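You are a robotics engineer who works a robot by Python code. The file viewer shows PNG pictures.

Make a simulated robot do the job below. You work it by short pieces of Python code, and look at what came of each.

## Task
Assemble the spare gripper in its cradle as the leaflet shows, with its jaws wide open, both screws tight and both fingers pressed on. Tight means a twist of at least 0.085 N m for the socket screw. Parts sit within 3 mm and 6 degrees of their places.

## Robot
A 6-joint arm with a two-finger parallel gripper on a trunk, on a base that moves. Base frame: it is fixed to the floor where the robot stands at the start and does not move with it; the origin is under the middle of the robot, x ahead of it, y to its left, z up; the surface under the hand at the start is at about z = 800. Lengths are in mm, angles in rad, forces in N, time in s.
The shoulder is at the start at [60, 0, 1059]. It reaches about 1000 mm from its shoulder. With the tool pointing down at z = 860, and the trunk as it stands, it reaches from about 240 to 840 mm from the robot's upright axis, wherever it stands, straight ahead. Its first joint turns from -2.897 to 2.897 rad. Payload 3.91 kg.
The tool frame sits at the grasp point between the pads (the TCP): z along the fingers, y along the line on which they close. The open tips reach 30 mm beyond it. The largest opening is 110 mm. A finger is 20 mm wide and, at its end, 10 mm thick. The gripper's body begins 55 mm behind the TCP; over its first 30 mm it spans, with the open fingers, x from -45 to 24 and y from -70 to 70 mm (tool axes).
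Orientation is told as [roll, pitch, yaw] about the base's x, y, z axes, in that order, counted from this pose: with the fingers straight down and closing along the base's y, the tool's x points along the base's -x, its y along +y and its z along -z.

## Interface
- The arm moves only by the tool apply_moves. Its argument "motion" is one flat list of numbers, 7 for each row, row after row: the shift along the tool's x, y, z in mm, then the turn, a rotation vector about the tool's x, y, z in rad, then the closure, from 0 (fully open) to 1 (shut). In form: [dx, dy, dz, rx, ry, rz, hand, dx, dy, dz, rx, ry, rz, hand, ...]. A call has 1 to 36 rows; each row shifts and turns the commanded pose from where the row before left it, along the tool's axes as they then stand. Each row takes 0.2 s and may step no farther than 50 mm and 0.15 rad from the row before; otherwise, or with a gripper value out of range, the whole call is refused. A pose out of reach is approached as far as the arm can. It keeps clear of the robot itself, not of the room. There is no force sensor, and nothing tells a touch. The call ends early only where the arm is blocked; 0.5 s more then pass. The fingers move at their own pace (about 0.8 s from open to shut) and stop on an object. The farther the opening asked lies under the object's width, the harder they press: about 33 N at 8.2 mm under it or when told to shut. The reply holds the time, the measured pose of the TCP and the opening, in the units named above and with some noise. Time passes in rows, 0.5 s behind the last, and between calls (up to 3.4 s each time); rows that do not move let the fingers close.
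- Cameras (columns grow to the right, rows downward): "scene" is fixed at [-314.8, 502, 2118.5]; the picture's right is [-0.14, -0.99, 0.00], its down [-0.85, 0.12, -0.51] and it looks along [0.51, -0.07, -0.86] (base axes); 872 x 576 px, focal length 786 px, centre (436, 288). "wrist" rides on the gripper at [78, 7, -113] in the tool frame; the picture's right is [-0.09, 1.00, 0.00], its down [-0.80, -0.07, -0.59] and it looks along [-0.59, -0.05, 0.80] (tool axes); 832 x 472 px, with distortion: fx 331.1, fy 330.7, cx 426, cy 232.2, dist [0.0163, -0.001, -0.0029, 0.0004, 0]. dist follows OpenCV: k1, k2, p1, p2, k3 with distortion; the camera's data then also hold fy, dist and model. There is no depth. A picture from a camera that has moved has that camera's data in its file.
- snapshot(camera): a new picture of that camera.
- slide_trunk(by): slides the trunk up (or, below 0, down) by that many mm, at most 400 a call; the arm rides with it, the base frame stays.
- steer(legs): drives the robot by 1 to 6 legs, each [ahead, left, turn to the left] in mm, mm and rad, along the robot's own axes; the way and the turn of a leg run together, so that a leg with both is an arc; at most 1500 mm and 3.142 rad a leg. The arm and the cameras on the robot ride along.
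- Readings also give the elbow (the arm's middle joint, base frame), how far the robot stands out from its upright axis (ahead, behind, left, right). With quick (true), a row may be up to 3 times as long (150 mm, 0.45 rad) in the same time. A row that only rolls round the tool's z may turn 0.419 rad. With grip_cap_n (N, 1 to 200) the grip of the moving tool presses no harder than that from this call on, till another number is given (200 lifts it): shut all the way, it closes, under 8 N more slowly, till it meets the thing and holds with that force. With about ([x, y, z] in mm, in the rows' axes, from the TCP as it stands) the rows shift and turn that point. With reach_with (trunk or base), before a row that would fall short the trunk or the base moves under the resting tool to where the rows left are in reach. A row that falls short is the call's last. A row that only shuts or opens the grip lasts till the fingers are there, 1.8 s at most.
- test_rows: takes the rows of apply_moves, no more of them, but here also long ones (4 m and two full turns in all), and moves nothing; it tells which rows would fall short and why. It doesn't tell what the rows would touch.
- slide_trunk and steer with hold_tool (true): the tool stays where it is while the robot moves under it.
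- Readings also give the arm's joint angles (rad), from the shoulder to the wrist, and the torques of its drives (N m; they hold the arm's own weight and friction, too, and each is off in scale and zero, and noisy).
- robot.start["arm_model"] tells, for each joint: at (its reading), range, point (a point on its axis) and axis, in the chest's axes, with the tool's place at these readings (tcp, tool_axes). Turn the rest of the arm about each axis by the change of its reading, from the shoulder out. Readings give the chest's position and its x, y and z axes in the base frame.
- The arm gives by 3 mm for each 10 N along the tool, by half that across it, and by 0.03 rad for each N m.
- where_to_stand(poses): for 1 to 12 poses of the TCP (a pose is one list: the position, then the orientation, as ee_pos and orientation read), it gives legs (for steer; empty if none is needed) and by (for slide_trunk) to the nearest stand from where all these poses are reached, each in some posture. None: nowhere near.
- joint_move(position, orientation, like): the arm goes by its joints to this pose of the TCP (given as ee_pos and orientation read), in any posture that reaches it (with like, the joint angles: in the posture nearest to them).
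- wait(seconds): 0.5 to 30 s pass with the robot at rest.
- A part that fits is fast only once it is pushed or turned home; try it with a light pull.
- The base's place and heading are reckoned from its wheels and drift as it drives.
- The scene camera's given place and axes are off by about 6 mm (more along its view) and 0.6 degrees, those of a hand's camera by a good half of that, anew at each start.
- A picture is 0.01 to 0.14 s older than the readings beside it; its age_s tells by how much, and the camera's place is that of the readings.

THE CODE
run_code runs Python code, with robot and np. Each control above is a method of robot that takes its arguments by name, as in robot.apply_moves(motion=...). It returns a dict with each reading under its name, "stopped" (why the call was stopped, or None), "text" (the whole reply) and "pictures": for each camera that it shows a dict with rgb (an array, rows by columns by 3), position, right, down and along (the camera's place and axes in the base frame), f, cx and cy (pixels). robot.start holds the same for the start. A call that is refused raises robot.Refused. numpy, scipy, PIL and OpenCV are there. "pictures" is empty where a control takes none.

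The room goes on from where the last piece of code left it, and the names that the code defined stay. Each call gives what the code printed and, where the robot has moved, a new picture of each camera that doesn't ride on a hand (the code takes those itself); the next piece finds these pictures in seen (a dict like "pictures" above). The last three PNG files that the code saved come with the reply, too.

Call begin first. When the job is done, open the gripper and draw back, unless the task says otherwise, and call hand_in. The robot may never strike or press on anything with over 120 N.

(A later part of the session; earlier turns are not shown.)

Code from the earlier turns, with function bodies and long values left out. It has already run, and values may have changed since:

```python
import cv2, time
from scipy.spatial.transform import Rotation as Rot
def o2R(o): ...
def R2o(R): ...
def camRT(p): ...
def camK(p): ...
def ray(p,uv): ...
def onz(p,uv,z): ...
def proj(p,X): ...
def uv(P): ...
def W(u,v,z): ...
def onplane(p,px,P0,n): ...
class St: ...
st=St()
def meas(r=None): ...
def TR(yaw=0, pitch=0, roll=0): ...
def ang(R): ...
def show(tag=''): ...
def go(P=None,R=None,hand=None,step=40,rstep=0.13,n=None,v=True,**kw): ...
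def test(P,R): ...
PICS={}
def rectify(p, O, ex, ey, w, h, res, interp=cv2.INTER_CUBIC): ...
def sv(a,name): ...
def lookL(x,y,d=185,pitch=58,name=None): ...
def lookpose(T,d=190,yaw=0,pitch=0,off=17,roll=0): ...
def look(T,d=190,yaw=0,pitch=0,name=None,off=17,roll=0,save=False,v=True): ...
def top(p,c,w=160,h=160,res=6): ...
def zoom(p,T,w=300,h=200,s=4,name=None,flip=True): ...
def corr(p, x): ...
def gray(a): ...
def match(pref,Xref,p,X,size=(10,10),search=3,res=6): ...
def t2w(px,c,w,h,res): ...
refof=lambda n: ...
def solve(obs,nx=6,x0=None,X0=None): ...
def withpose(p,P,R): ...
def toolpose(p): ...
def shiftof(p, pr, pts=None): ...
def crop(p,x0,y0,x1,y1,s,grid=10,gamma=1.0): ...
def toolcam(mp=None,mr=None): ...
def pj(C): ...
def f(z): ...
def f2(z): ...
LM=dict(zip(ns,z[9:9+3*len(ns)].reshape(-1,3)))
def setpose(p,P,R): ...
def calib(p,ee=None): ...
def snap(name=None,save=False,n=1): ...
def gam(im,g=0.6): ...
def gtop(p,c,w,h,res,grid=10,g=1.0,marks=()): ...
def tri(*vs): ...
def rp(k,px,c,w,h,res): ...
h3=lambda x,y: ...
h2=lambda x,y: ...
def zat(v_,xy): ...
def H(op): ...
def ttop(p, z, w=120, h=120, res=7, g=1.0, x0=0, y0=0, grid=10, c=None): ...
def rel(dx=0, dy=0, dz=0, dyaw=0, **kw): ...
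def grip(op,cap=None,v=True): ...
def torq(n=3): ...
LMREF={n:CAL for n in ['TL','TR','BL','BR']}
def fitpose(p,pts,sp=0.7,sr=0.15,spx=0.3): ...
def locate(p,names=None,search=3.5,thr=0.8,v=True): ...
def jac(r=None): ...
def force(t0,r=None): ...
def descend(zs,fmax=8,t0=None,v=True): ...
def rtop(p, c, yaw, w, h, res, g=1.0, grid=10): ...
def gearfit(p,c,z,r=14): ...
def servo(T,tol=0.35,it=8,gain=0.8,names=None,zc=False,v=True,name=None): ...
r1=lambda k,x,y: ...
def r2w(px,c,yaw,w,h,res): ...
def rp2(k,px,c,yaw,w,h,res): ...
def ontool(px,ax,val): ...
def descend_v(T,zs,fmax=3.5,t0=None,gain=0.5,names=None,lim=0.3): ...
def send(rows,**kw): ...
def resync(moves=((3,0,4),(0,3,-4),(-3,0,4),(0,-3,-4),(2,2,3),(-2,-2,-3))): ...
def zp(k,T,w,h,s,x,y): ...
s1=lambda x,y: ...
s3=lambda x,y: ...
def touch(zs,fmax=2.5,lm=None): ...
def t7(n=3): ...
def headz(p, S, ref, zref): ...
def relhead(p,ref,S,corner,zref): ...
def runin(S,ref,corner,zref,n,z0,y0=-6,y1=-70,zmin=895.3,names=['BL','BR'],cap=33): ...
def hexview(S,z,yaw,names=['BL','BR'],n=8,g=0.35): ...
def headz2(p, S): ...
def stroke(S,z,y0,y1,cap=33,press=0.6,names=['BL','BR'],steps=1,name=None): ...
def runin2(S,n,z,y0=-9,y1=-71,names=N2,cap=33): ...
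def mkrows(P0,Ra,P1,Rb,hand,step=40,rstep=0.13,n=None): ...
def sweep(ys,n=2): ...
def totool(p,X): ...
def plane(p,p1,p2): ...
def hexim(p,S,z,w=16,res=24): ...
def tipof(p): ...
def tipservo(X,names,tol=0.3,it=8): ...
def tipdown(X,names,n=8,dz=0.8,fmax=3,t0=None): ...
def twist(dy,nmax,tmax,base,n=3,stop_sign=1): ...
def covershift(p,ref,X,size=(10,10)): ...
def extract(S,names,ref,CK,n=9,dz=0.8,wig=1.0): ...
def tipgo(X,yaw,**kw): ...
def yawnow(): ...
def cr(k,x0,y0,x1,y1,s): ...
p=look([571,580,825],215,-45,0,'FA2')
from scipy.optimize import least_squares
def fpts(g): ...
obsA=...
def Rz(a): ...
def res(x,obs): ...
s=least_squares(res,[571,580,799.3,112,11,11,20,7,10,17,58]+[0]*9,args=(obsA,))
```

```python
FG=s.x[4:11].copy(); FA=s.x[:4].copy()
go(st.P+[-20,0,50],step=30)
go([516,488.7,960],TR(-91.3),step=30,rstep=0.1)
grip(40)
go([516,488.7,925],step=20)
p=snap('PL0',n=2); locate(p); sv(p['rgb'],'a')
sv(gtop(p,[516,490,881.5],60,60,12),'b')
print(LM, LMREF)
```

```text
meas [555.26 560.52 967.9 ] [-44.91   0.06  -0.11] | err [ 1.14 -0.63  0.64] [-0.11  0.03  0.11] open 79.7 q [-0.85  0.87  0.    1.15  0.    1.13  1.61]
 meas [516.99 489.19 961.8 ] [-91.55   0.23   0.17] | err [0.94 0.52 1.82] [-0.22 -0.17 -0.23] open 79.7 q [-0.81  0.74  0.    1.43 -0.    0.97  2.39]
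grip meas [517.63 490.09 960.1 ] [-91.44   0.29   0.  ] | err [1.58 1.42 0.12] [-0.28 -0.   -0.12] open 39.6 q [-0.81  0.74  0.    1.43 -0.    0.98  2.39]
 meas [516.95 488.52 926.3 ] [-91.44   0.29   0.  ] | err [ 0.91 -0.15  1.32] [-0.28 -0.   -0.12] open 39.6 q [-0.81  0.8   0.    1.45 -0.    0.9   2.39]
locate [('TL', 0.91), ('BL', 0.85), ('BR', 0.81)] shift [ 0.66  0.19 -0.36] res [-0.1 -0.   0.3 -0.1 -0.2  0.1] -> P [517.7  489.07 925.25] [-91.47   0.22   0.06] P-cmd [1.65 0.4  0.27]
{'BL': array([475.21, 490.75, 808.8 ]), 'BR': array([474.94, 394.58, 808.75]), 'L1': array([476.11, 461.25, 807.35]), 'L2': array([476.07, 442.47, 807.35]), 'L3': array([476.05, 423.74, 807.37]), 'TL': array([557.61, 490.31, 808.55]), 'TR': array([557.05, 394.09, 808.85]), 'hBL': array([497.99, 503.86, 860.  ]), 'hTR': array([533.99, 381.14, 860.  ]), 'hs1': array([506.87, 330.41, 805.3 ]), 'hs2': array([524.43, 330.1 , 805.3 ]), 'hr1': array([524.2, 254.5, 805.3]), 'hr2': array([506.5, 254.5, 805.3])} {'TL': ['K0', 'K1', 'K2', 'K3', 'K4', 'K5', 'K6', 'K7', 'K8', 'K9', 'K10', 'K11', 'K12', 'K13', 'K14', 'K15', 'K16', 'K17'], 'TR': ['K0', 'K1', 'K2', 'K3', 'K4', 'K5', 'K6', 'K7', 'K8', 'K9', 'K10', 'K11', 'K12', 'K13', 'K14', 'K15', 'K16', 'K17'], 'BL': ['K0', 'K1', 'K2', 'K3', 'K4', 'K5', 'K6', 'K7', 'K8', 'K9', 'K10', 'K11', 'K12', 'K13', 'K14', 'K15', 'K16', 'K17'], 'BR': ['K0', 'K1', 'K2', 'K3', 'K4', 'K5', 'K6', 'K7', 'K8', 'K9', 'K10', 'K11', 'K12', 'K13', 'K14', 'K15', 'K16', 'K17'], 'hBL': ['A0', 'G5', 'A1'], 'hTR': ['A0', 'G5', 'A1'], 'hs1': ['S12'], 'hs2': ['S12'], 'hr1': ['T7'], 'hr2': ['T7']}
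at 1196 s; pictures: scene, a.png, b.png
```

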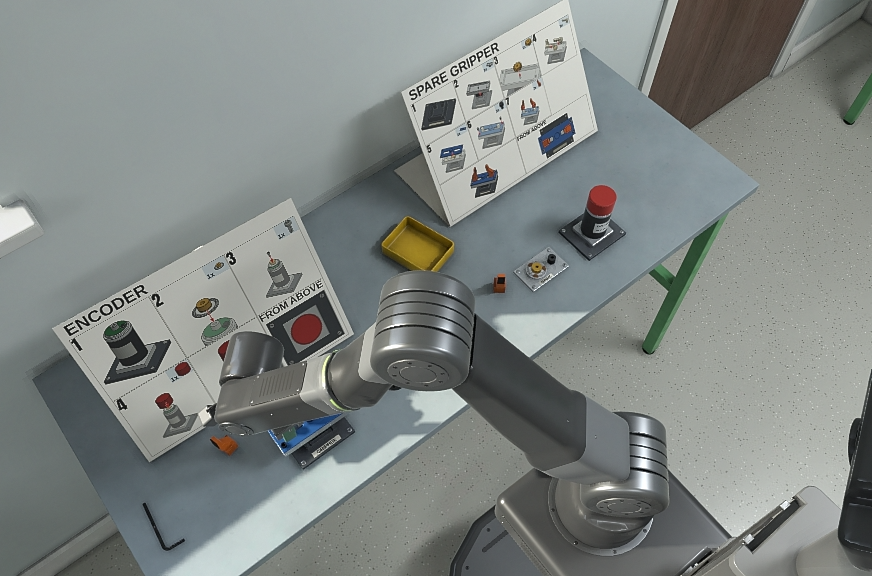

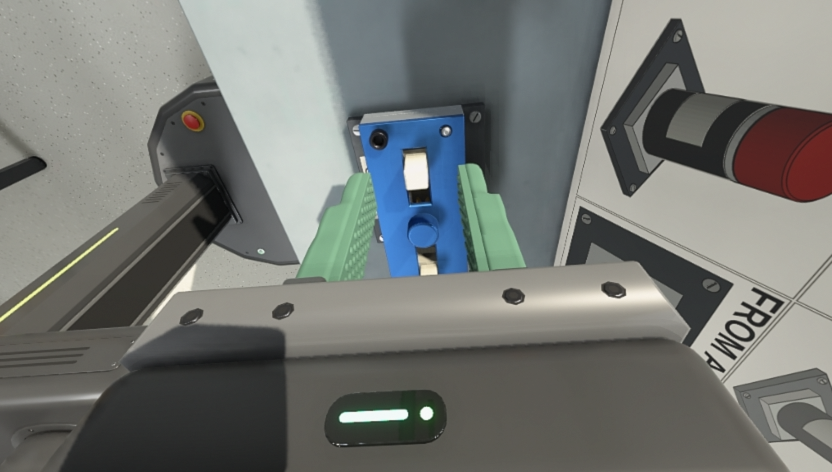

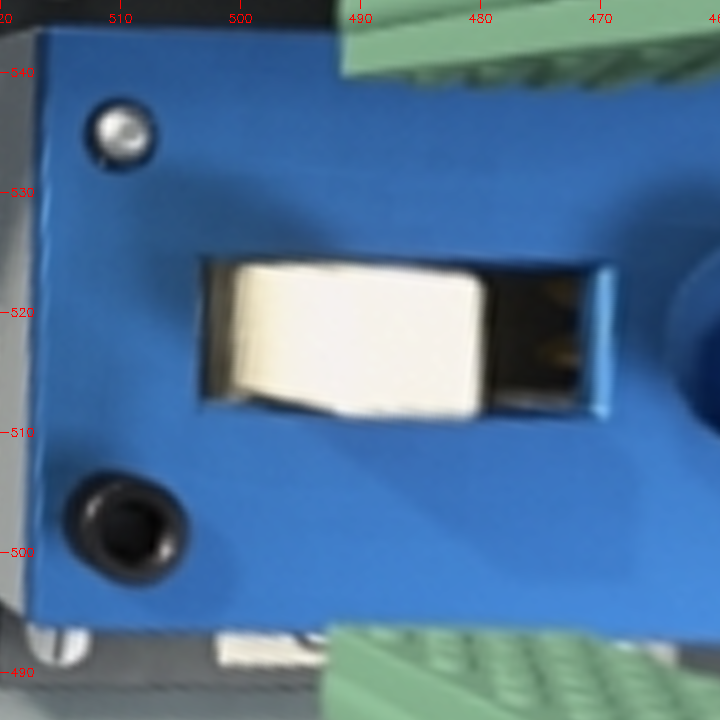

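```python
grip(100)
go([516,488.7,960],step=30)
go([560,470,945],TR(0),step=30,rstep=0.1)
go([560,442.5,925],step=30)
p=snap('PL1',n=2); locate(p); sv(gtop(p,[516,442.5,881.5],160,70,8),'a')
sv(gtop(p,[516,442.5,864.2],160,70,8),'b')
sv(p['rgb'],'c')
```

```text
grip meas [516.13 489.69 926.9 ] [-91.38   0.34  -0.  ] | err [0.08 1.03 1.92] [-0.33 -0.   -0.06] open 100.2 q [-0.81  0.79  0.    1.45 -0.    0.9   2.39]
 meas [515.25 489.97 959.9 ] [-91.38   0.34   0.11] | err [-0.8   1.3  -0.08] [-0.34 -0.12 -0.06] open 100.2 q [-0.81  0.74  0.    1.43 -0.    0.98  2.39]
 meas [560.78 470.02 944.9 ] [-0.11 -0.17 -0.17] | err [ 0.76 -0.02 -0.08] [-0.16  0.16 -0.12] open 100.2 q [-0.73  0.81  0.    1.35 -0.    0.98  0.71]
 meas [560.9  443.13 924.3 ] [-0.11 -0.11 -0.11] | err [ 0.88  0.6  -0.68] [-0.1   0.11 -0.12] open 100.2 q [-0.69  0.81  0.    1.41 -0.    0.92  0.67]
locate [('hs1', 0.97), ('hs2', 0.98)] shift [ 0.5   0.39 -0.09] res [-0.  -0.   0.1  0.1] -> P [561.34 443.74 924.42] [-0.01 -0.02 -0.08] P-cmd [ 1.31  1.21 -0.56]
at 1203 s; pictures: scene, a.png, b.png, c.png
```

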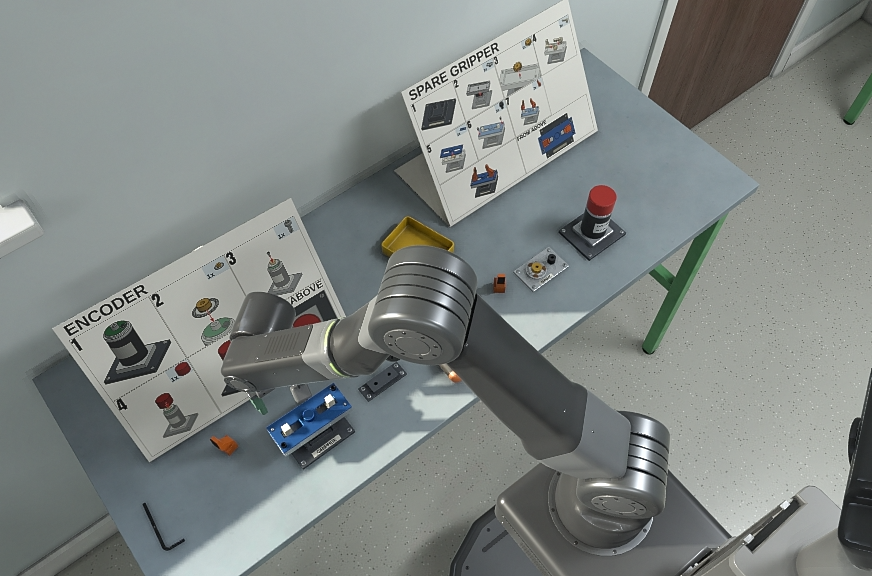

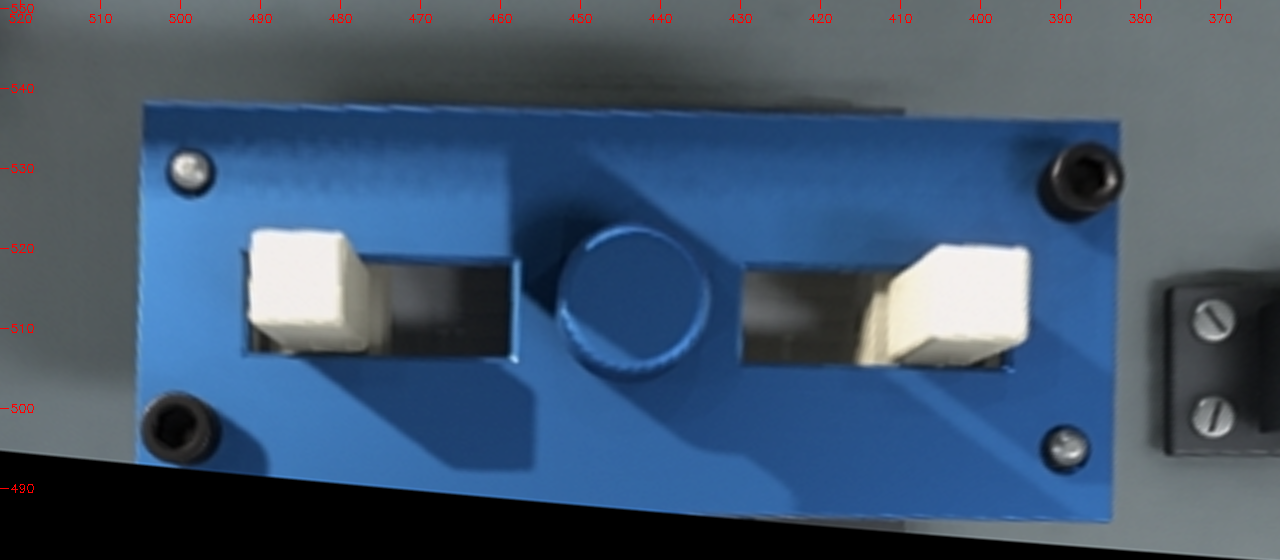

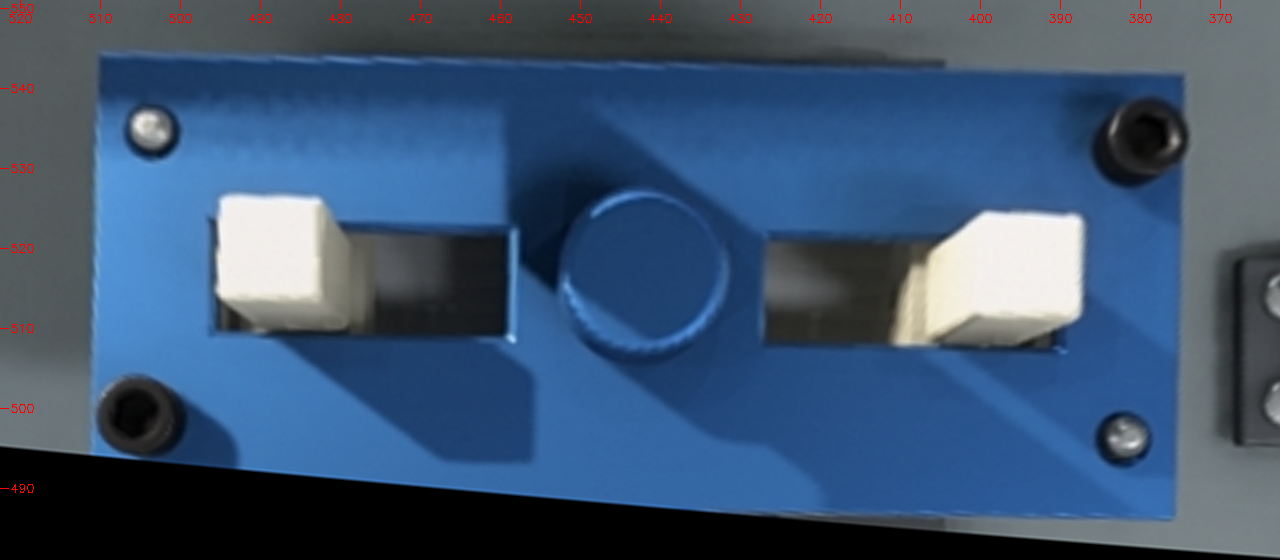

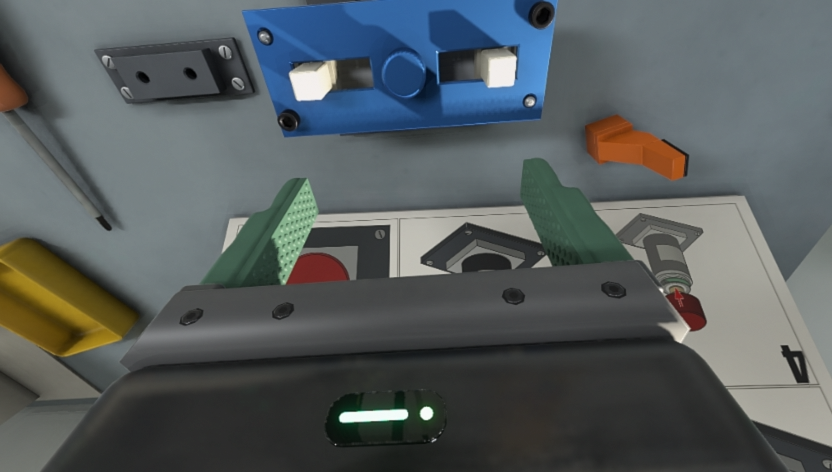

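```python
ks=['A3','B0','B1','S1','B2','S10','T1','REFK','T5','T6','PL1']
ims=[]
for k in ks:
    p=PICS[k]; im=gtop(p,[516,442.5,881.5],140,30,6); cv2.putText(im,k,(380,170),0,0.7,(255,255,0),2); ims.append(im); print(k,p['P'],ang(p['R']))
sv(np.vstack(ims[:6]),'a'); sv(np.vstack(ims[6:]),'b')
```

```text
A3 [528.5  432.7  948.46] [-0.13 -0.05 -0.04]
B0 [526.51 433.41 948.19] [-0.11  0.09 -0.13]
B1 [511.85 444.88 948.61] [143.    -0.22   0.03]
S1 [530.8  282.27 872.62] [ 0.04  0.01 -0.08]
B2 [545.83 385.68 936.29] [-37.02  -0.01   0.14]
S10 [514.24 276.51 857.1 ] [-37.04  -0.11   0.04]
T1 [495.88 516.89 968.87] [ 0.05  0.12 -0.12]
REFK [497.52 505.09 961.2 ] [-11.22  -1.33  -0.22]
T5 [531.4  367.17 969.52] [-0.3   0.07  0.05]
T6 [496.91 518.42 970.56] [-12.17  -1.22  -0.04]
PL1 [561.34 443.74 924.42] [-0.01 -0.02 -0.08]
at 1203 s; pictures: a.png, b.png
```

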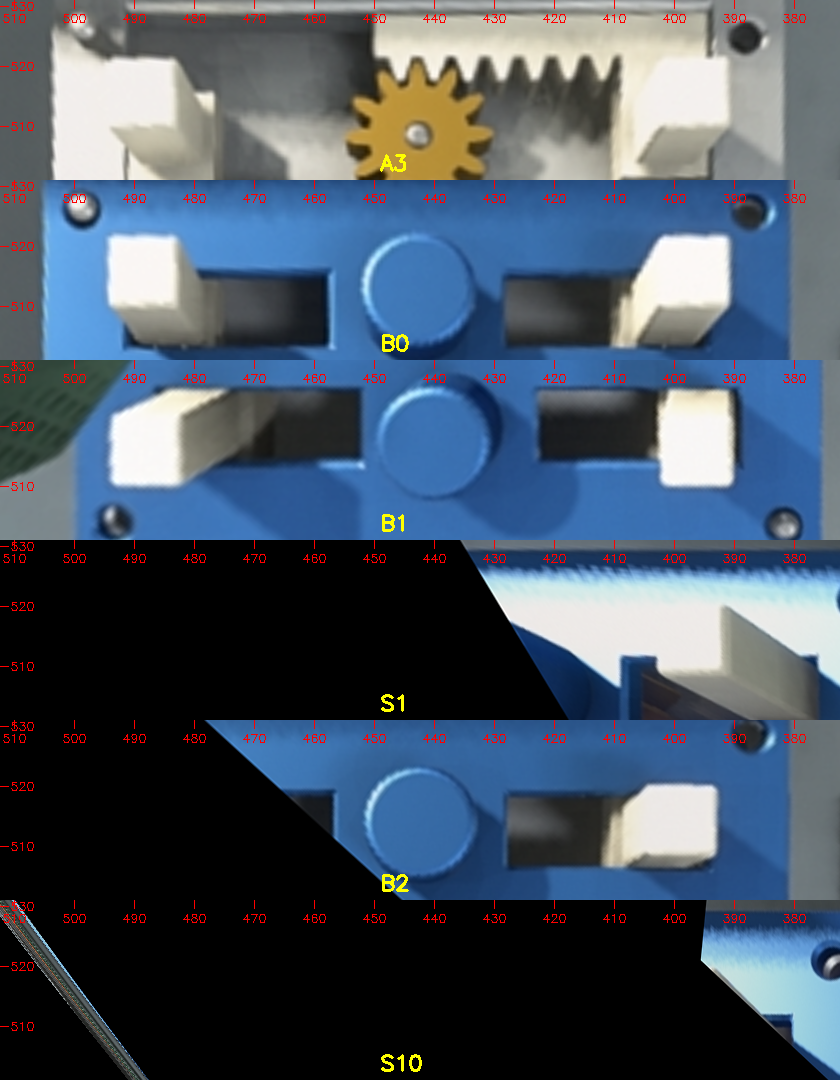

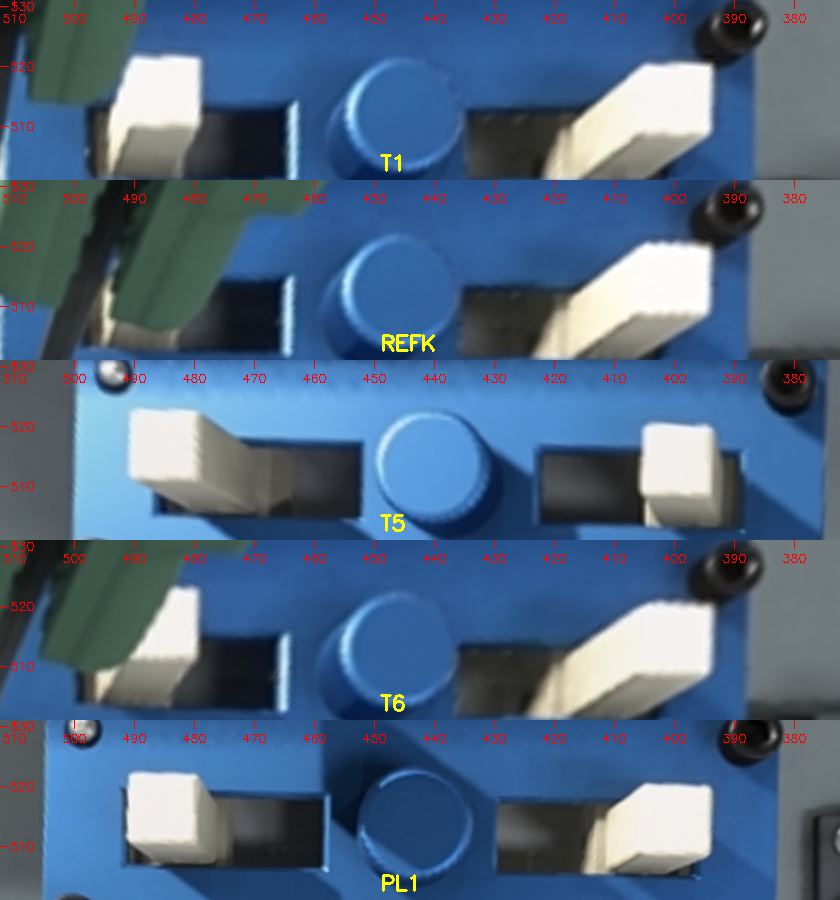

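```python
go([550,480,975],step=30)
grip(32)
go([570,570,975],TR(FA[3]),step=30,rstep=0.1)
go([FA[0],FA[1],905],step=25)
p=snap('FA3',n=2); sv(p['rgb'],'a')
def fover(p,F,box,s=6,g=FG):
    im=crop(p,*box,s); Pn=fpts(g)
    for n,X in Pn.items():
        px=proj(p,np.array(F[:3])+Rz(F[3])@np.array(X))[0]
        cv2.circle(im,(int((px[0]-box[0]+.5)*s),int((px[1]-box[1]+.5)*s)),3,(0,255,255),1)
    return im
sv(fover(p,FA,(350,90,490,250)),'b')
sv(ttop(p,820.1,70,70,10),'c')
```

```text
meas [549.39 480.67 975.5 ] [-0.11 -0.11 -0.11] | err [-0.63  0.64  0.52] [-0.1   0.11 -0.12] open 100.2 q [-0.75  0.75  0.    1.34 -0.    1.04  0.74]
grip meas [550.5 479.8 974.9] [-0.11 -0.11 -0.11] | err [ 0.48 -0.24 -0.08] [-0.1   0.11 -0.12] open 32.2 q [-0.75  0.76  0.    1.34 -0.    1.04  0.73]
 meas [569.63 570.33 975.3 ] [105.89  -0.    -0.23] | err [-0.35  0.28  0.34] [ 0.07 -0.23  0.05] open 32.2 q [-0.84  0.89  0.    1.08 -0.    1.17 -1.02]
 meas [583.36 575.66 904.  ] [105.83  -0.23   0.06] | err [ 1.48 -0.04 -0.96] [-0.23 -0.02 -0.  ] open 32.2 q [-0.83  1.01  0.    1.06 -0.    1.07 -1.03]
at 1210 s; pictures: scene, a.png, b.png, c.png
```

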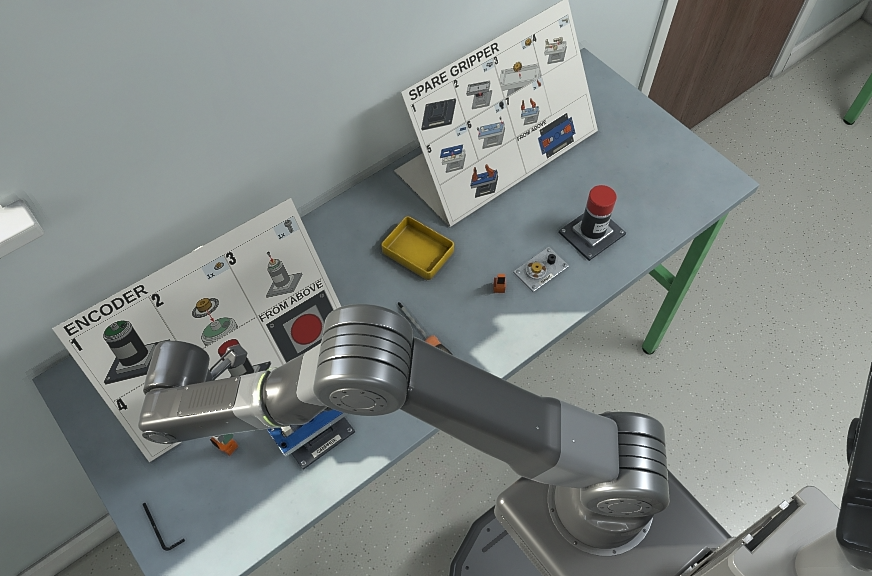

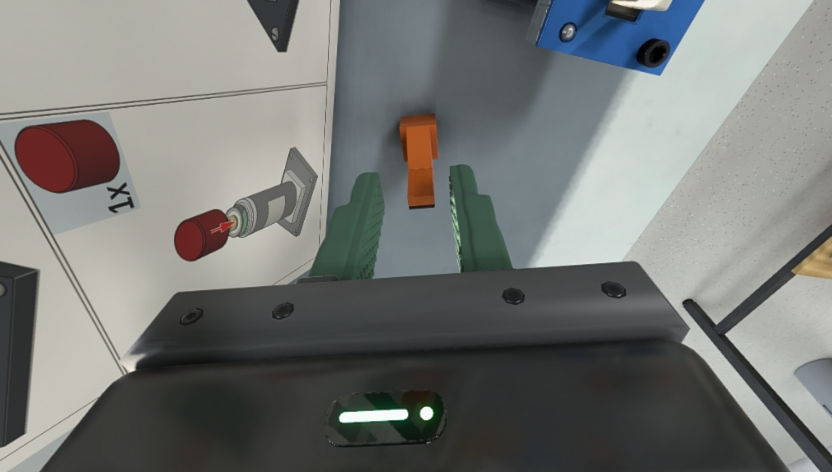

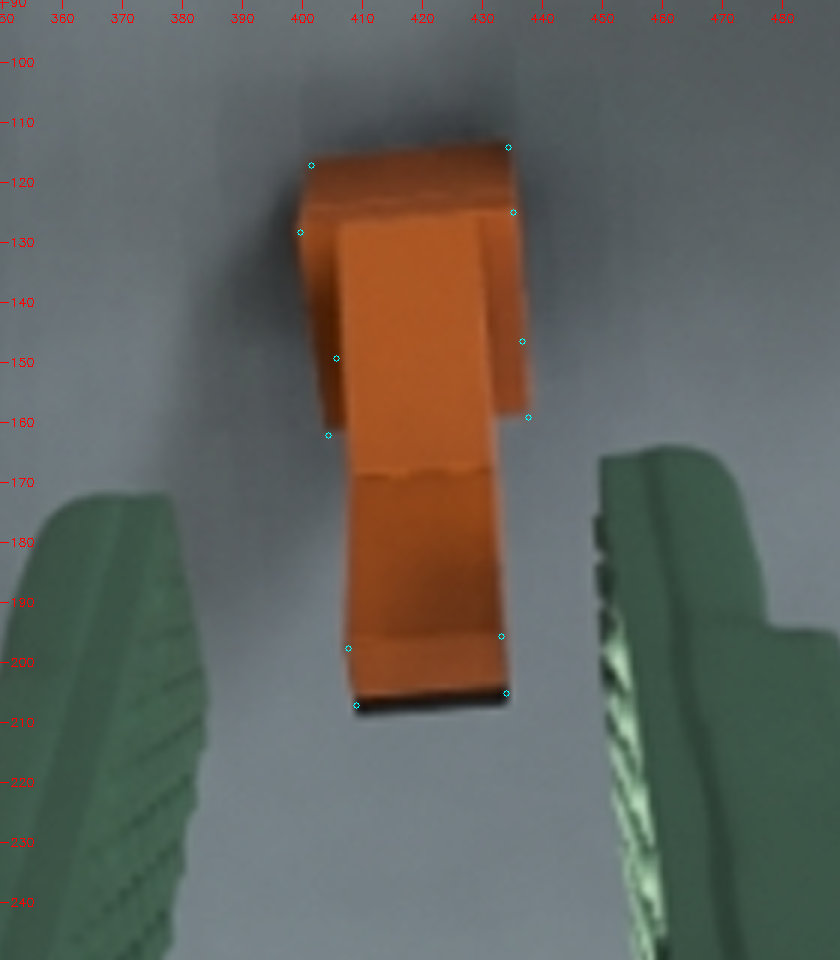

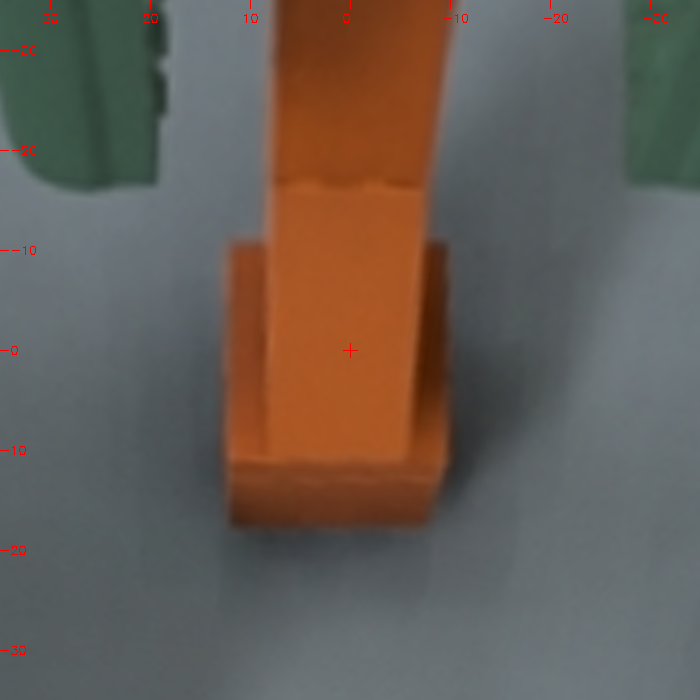

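```python
rel(dx=0.2,dy=1.2,step=5)
grip(27)
go([st.P[0],st.P[1],875],step=15)
go([st.P[0],st.P[1],856],step=10)
p=snap('FA4',n=2); sv(crop(p,330,100,510,280,5),'a')
sv(ttop(p,820.1,70,70,10),'b'); print(p['P'],ang(p['R']))
```

```text
meas [581.24 575.39 904.1 ] [105.83  -0.23   0.06] | err [ 0.46  0.21 -0.86] [-0.23 -0.02 -0.  ] open 32.2 q [-0.83  1.01  0.    1.07 -0.    1.06 -1.03]
grip meas [581.47 574.79 903.5 ] [105.83  -0.23   0.17] | err [ 0.69 -0.39 -1.46] [-0.26  0.09 -0.  ] open 27.0 q [-0.83  1.01  0.    1.07 -0.    1.06 -1.03]
 meas [582.33 575.68 874.9 ] [105.83  -0.23   0.17] | err [ 1.56  0.5  -0.06] [-0.26  0.09 -0.  ] open 27.0 q [-0.83  1.05  0.    1.08 -0.    1.01 -1.03]
 meas [581.82 574.01 856.5 ] [105.83  -0.23   0.17] | err [ 1.05 -1.16  0.54] [-0.26  0.09 -0.  ] open 27.0 q [-0.83  1.08  0.    1.08 -0.    0.98 -1.03]
[581.38 574.81 855.77] [105.83  -0.13   0.09]
at 1213 s; pictures: scene, a.png, b.png
```

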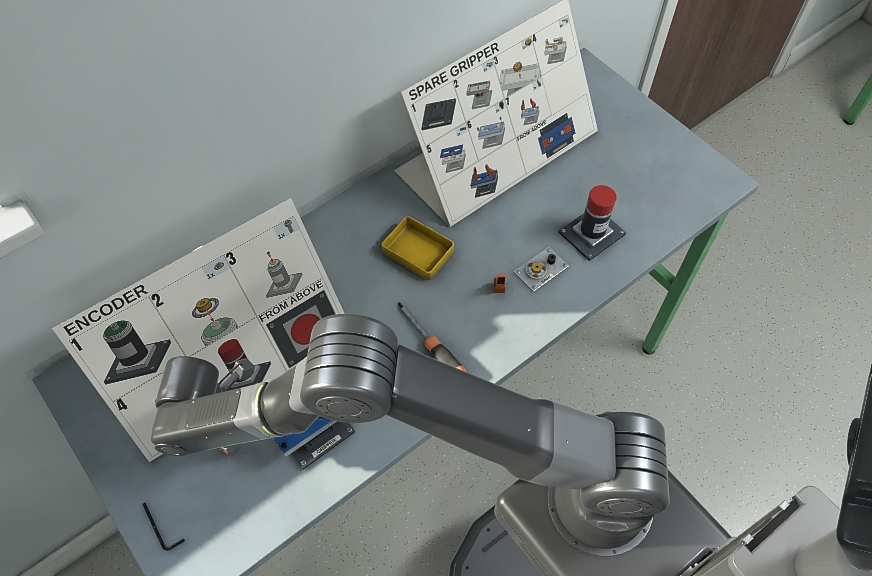

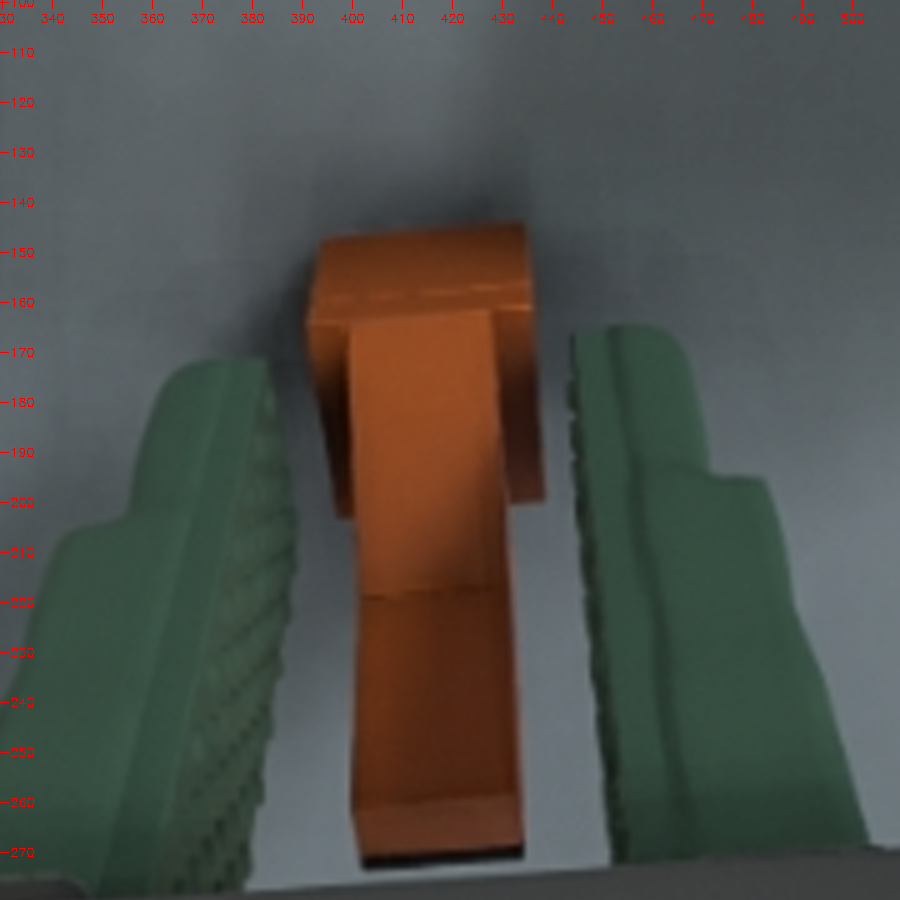

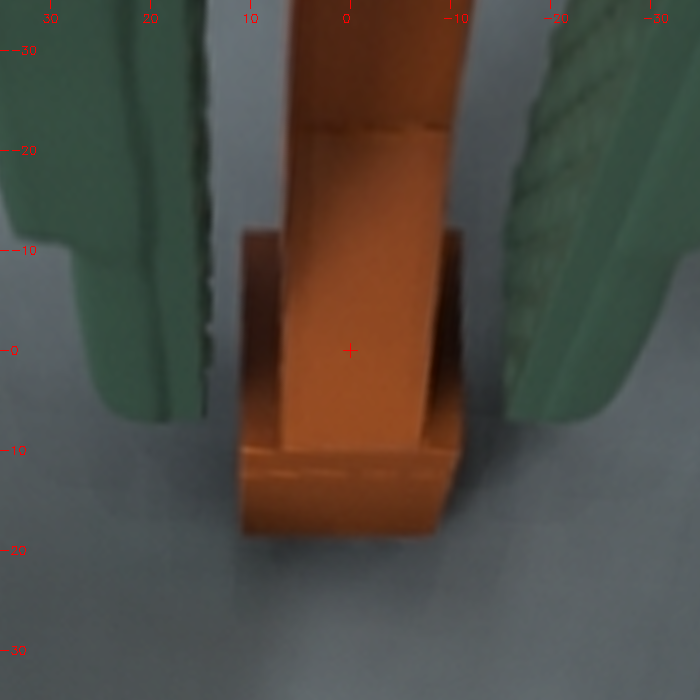

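```python
rel(dx=-0.9,dz=-3.0,step=5)
t0=torq(2)
grip(18,cap=5); grip(0,cap=5)
print(force(t0))
for zz in [852,851.2,850.4,849.6,848.8,848]:
    go([st.P[0],st.P[1],zz],v=False,step=5); F=force(t0); p=snap('last'); print(zz,p['P'],F,st.last['opening'])
    if F[2]>9: break
sv(crop(p,330,100,510,280,5),'a')
sv(ttop(p,820.1,70,70,10),'b')
```

```text
meas [581.52 575.68 852.6 ] [105.83  -0.23   0.17] | err [ 1.   -0.35 -0.36] [-0.26  0.09 -0.  ] open 27.0 q [-0.83  1.09  0.    1.08 -0.    0.98 -1.03]
grip meas [581.85 575.84 852.5 ] [105.83  -0.11  -0.06] | err [ 1.33 -0.19 -0.46] [-0.08 -0.1  -0.  ] open 19.2 q [-0.83  1.09  0.    1.08 -0.    0.97 -1.03]
grip meas [581.4  575.87 852.4 ] [105.83  -0.23   0.17] | err [ 0.88 -0.17 -0.56] [-0.26  0.09 -0.  ] open 13.7 q [-0.83  1.09  0.    1.08 -0.    0.98 -1.03]
[ 0.23  0.42 -0.11]
852 [580.99 575.97 852.21] [-1.17 -0.62  3.01] 13.7
851.2 [581.01 575.96 851.95] [-2.02 -1.17  5.81] 13.7
850.4 [581.03 575.96 851.68] [-1.37 -0.75  4.68] 13.7
849.6 [581.03 576.01 851.41] [-2.4  -1.54  7.8 ] 13.7
848.8 [581.03 576.01 851.08] [-2.13 -1.46  9.46] 13.8
at 1219 s; pictures: scene, a.png, b.png
```

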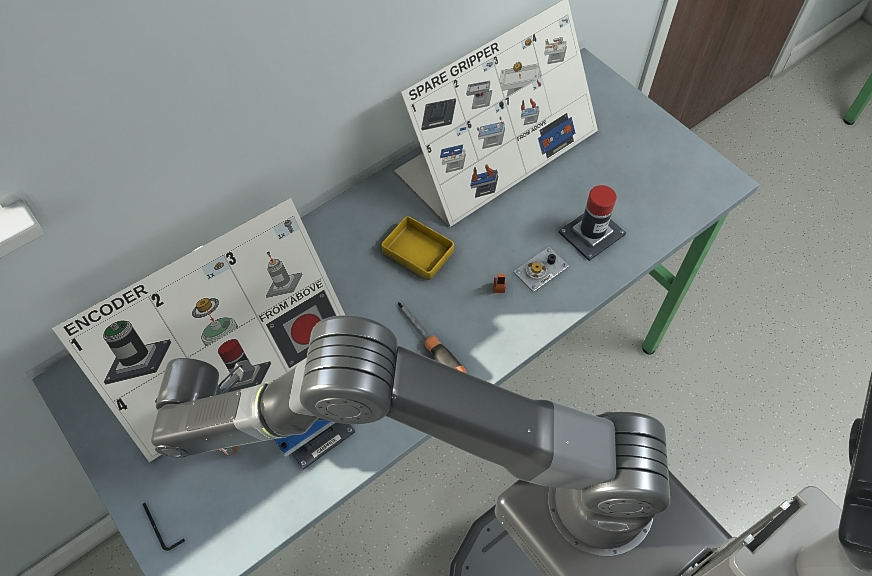

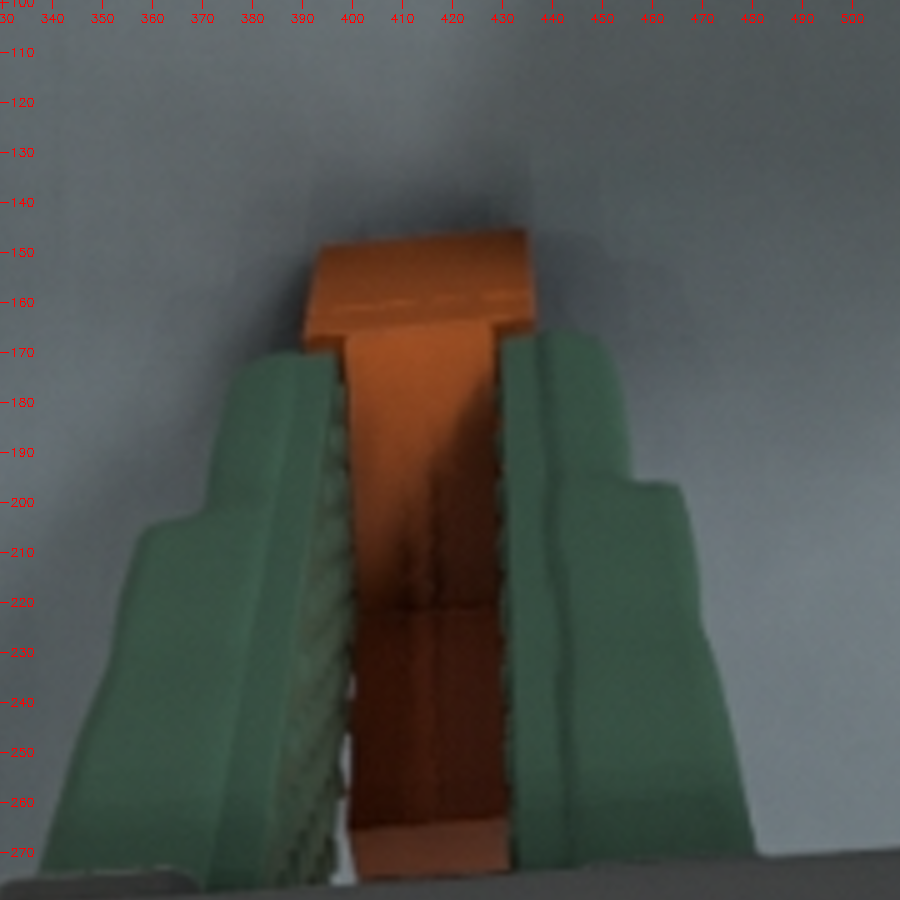

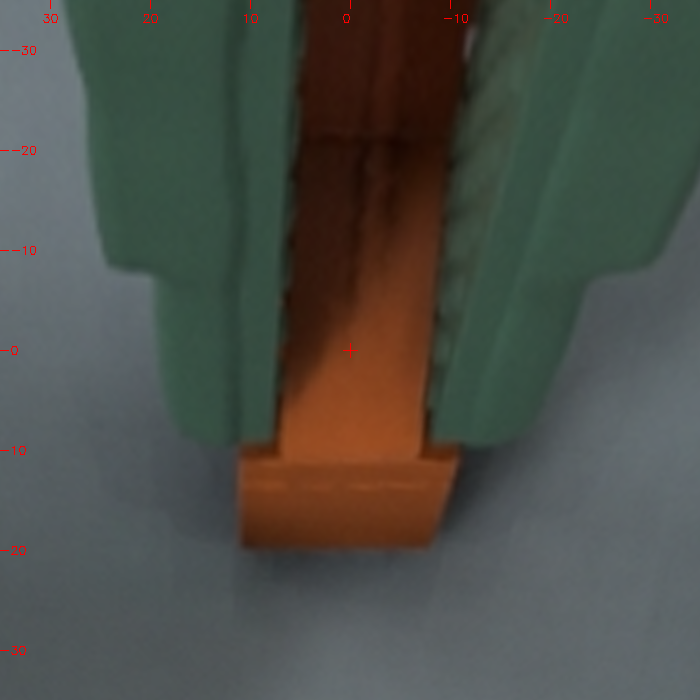

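```python
go([st.P[0],st.P[1],850.5],v=False,step=5)
grip(0,cap=200)
p0=snap('FA5',n=2); print(p0['P'],force(t0))
go(st.P+[0,0,8],step=4)
go(st.P+[-10,0,60],step=20)
p=snap('FA6',n=3)
sv(np.hstack([crop(p0,370,130,460,200,7),crop(p,370,130,460,200,7)]),'a')
sv(np.hstack([ttop(p0,799.3,50,50,12),ttop(p,p['P'][2]-(p0['P'][2]-799.3),50,50,12)]),'b')
```

```text
grip meas [581.45 575.96 852.2 ] [105.83  -0.11   0.17] | err [ 0.93 -0.08  1.74] [-0.15  0.13 -0.  ] open 13.4 q [-0.83  1.09  0.    1.08  0.    0.97 -1.03]
[581.06 576.02 851.6 ] [0.44 1.02 4.21]
 meas [581.68 575.36 859.9 ] [105.95  -0.23   0.17] | err [ 1.16 -0.68  1.44] [-0.26  0.09  0.11] open 13.3 q [-0.83  1.08  0.    1.08 -0.    0.99 -1.03]
 meas [570.9 576.3 918.2] [105.95  -0.29   0.29] | err [ 0.34  0.28 -0.26] [-0.34  0.19  0.11] open 13.3 q [-0.85  0.98  0.    1.1  -0.    1.07 -1.02]
at 1223 s; pictures: scene, a.png, b.png
```

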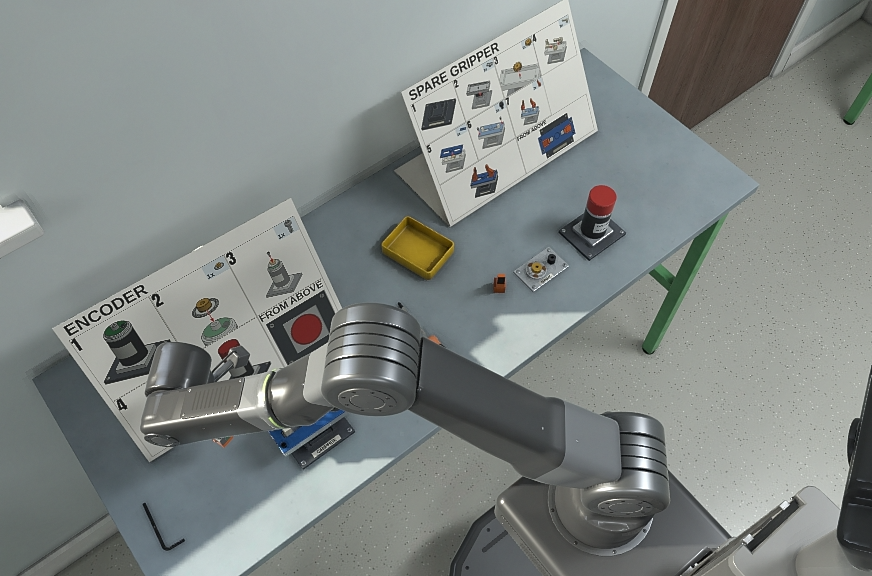

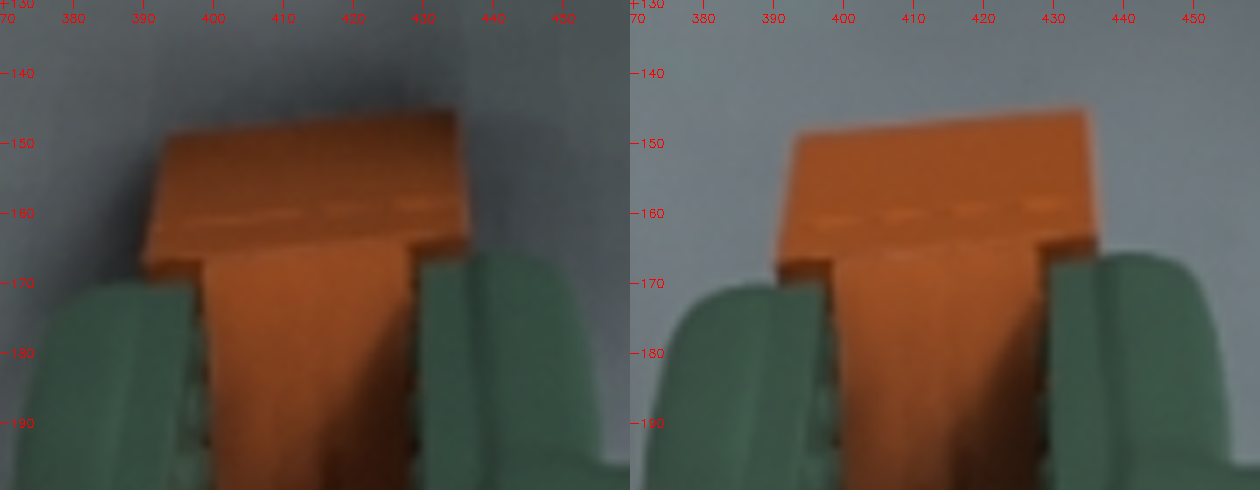

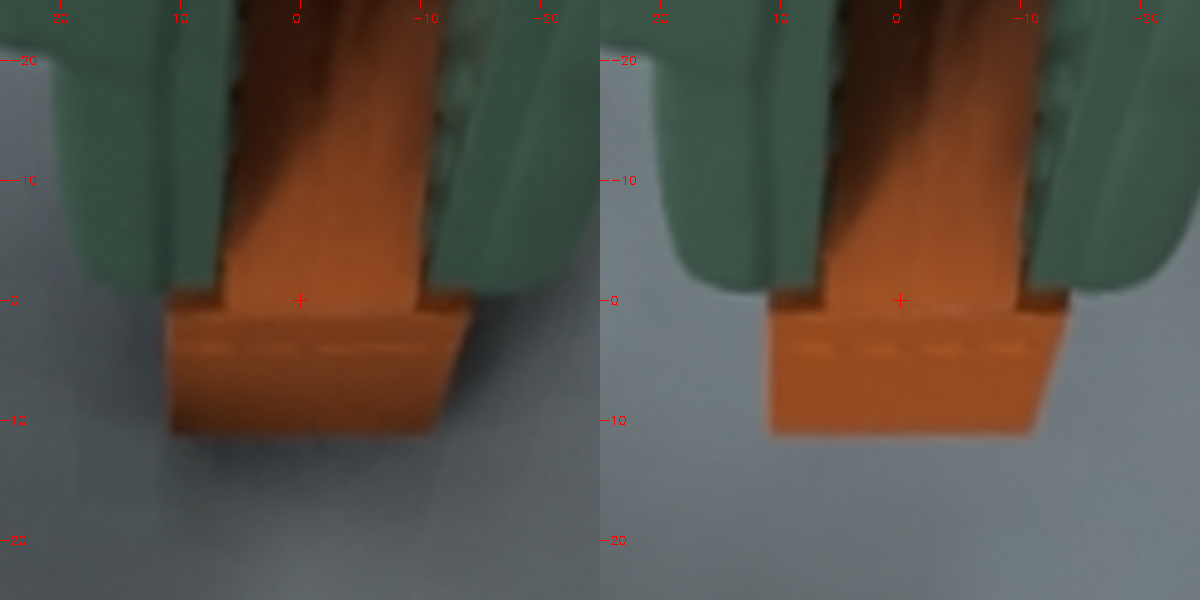

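```python
go([560,570,990],step=25)
go([535,530,990],TR(7),step=25,rstep=0.12)
go([516.5,485.5,990],TR(-91.0),step=25,rstep=0.12)
go([516.5,485.5,965],step=15)
p=snap('PL2',n=3); locate(p); sv(crop(p,330,70,510,260,5),'a')
sv(ttop(p,881.5,60,60,14,grid=5),'b')
```

```text
meas [560.33 572.03 990.7 ] [105.95  -0.23   0.17] | err [0.32 2.   0.74] [-0.26  0.09  0.11] open 13.3 q [-0.85  0.86  0.    1.09 -0.    1.19 -1.01]
 meas [535.82 529.6  991.4 ] [ 6.77 -0.23 -0.11] | err [ 0.84 -0.37  1.43] [-0.13  0.2  -0.23] open 13.3 q [-0.83  0.77  0.    1.26  0.    1.11  0.69]
 meas [515.86 485.45 991.5 ] [-91.09   0.34   0.17] | err [-0.68 -0.09  1.52] [-0.34 -0.17 -0.12] open 13.3 q [-0.81  0.69  0.    1.41 -0.01  1.04  2.38]
 meas [517.04 487.08 965.3 ] [-90.98   0.34   0.06] | err [0.5  1.55 0.32] [-0.34 -0.06 -0.  ] open 13.3 q [-0.81  0.73  0.    1.43 -0.01  0.99  2.38]
locate [('TL', 0.92), ('BL', 0.92)] shift [ 0.48 -0.18 -0.05] res [-0.  -0.   0.1  0. ] -> P [517.81 486.7  964.63] [-90.89   0.33   0.11] P-cmd [ 1.27  1.16 -0.35]
at 1231 s; pictures: scene, a.png, b.png
```

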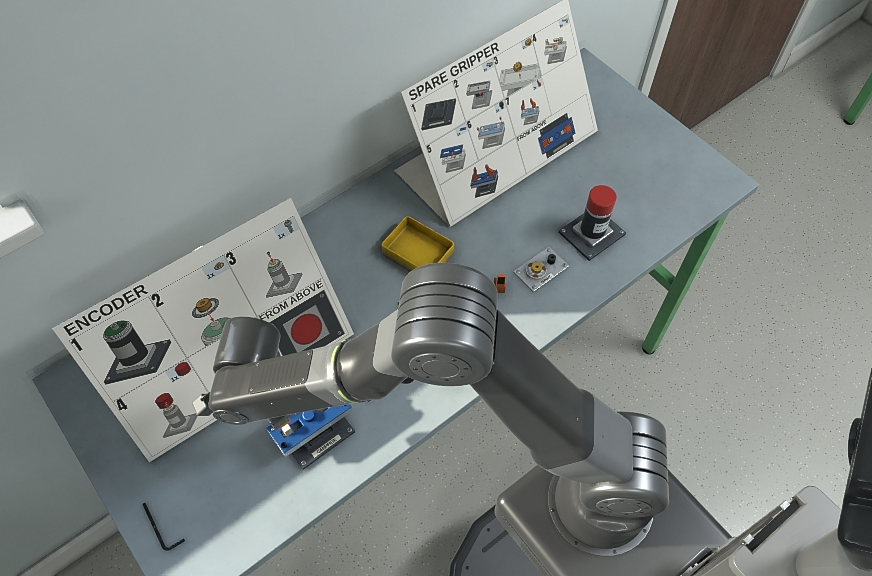

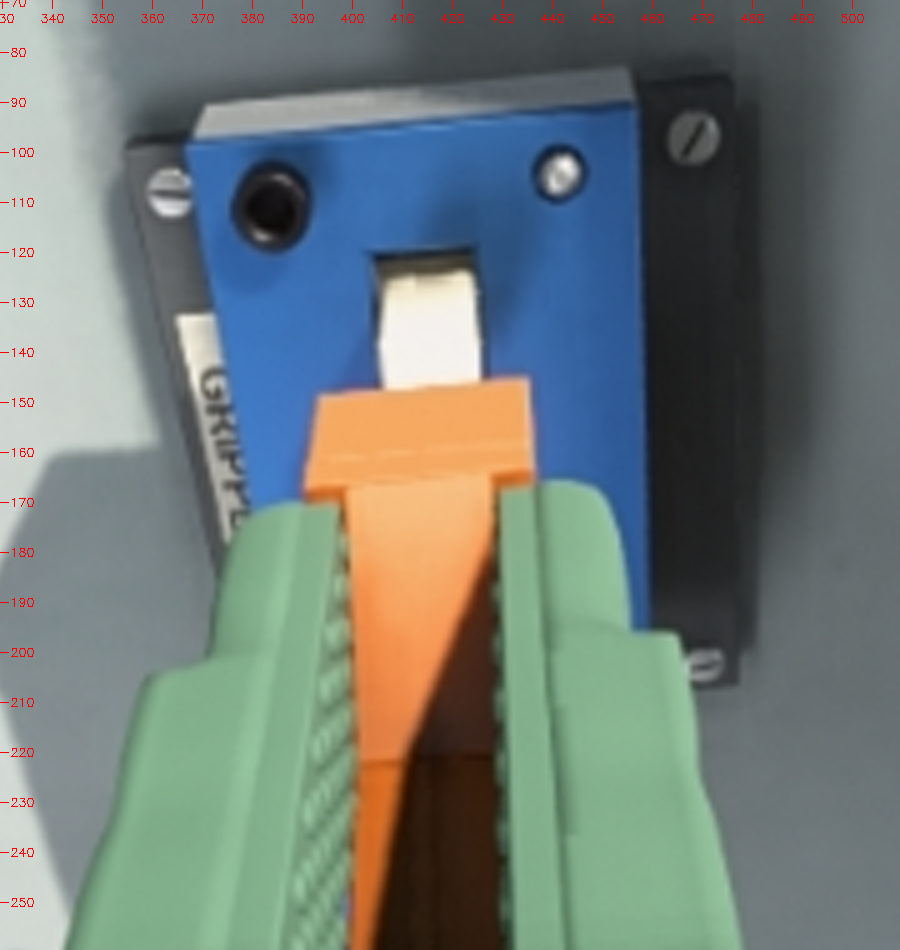

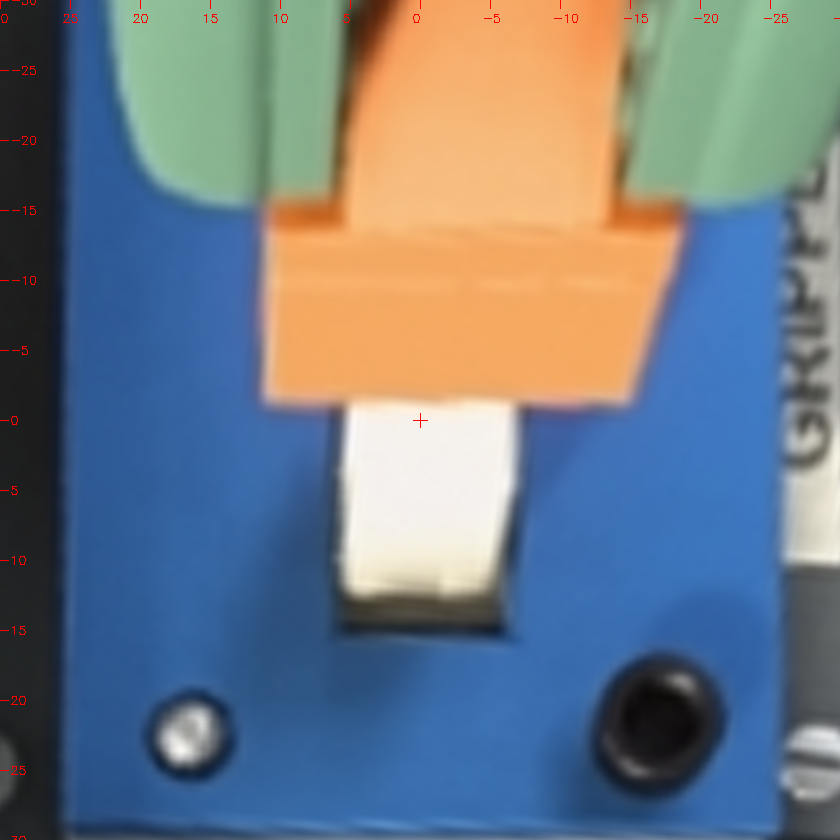

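```python
go([st.P[0]-0.8,st.P[1]-1.1,939],TR(-91.0,-0.3),step=10)
FB_=np.array([0.2,0,52.3])
p=servo([517.0,485.35,939],names=['TL','BL','TR','BR'],tol=0.3,name='PL3')
print(p['P']+p['R']@FB_)
sv(ttop(p,881.5,60,60,14,grid=5),'a')
sv(ttop(p,864.2,60,60,14,grid=5),'b')
```

```text
meas [515.72 483.22 938.2 ] [-91.32  -0.4    0.  ] | err [ 0.01 -1.18 -0.78] [ 0.12 -0.01 -0.35] open 13.3 q [-0.8   0.76  0.    1.46  0.01  0.91  2.37]
 servo 0 e [0.95 1.22 1.06] [-91.31  -0.28   0.06] 
 servo 1 e [0.03 0.37 0.88] [-91.35  -0.3    0.08] 
 servo 2 e [ 0.44 -0.26  0.98] [-91.35  -0.32   0.03] 
 servo 3 e [-0.38 -0.22  0.52] [-91.33  -0.3    0.01] 
 servo 4 e [-0.18 -0.37  0.61] [-91.34  -0.3    0.05] 
 servo 5 e [0.29 0.18 0.68] [-91.36  -0.28   0.04] 
 servo 6 e [0.19 0.18 0.47] [-91.35  -0.28   0.02] 
[516.84 485.63 886.23]
at 1235 s; pictures: scene, a.png, b.png
```

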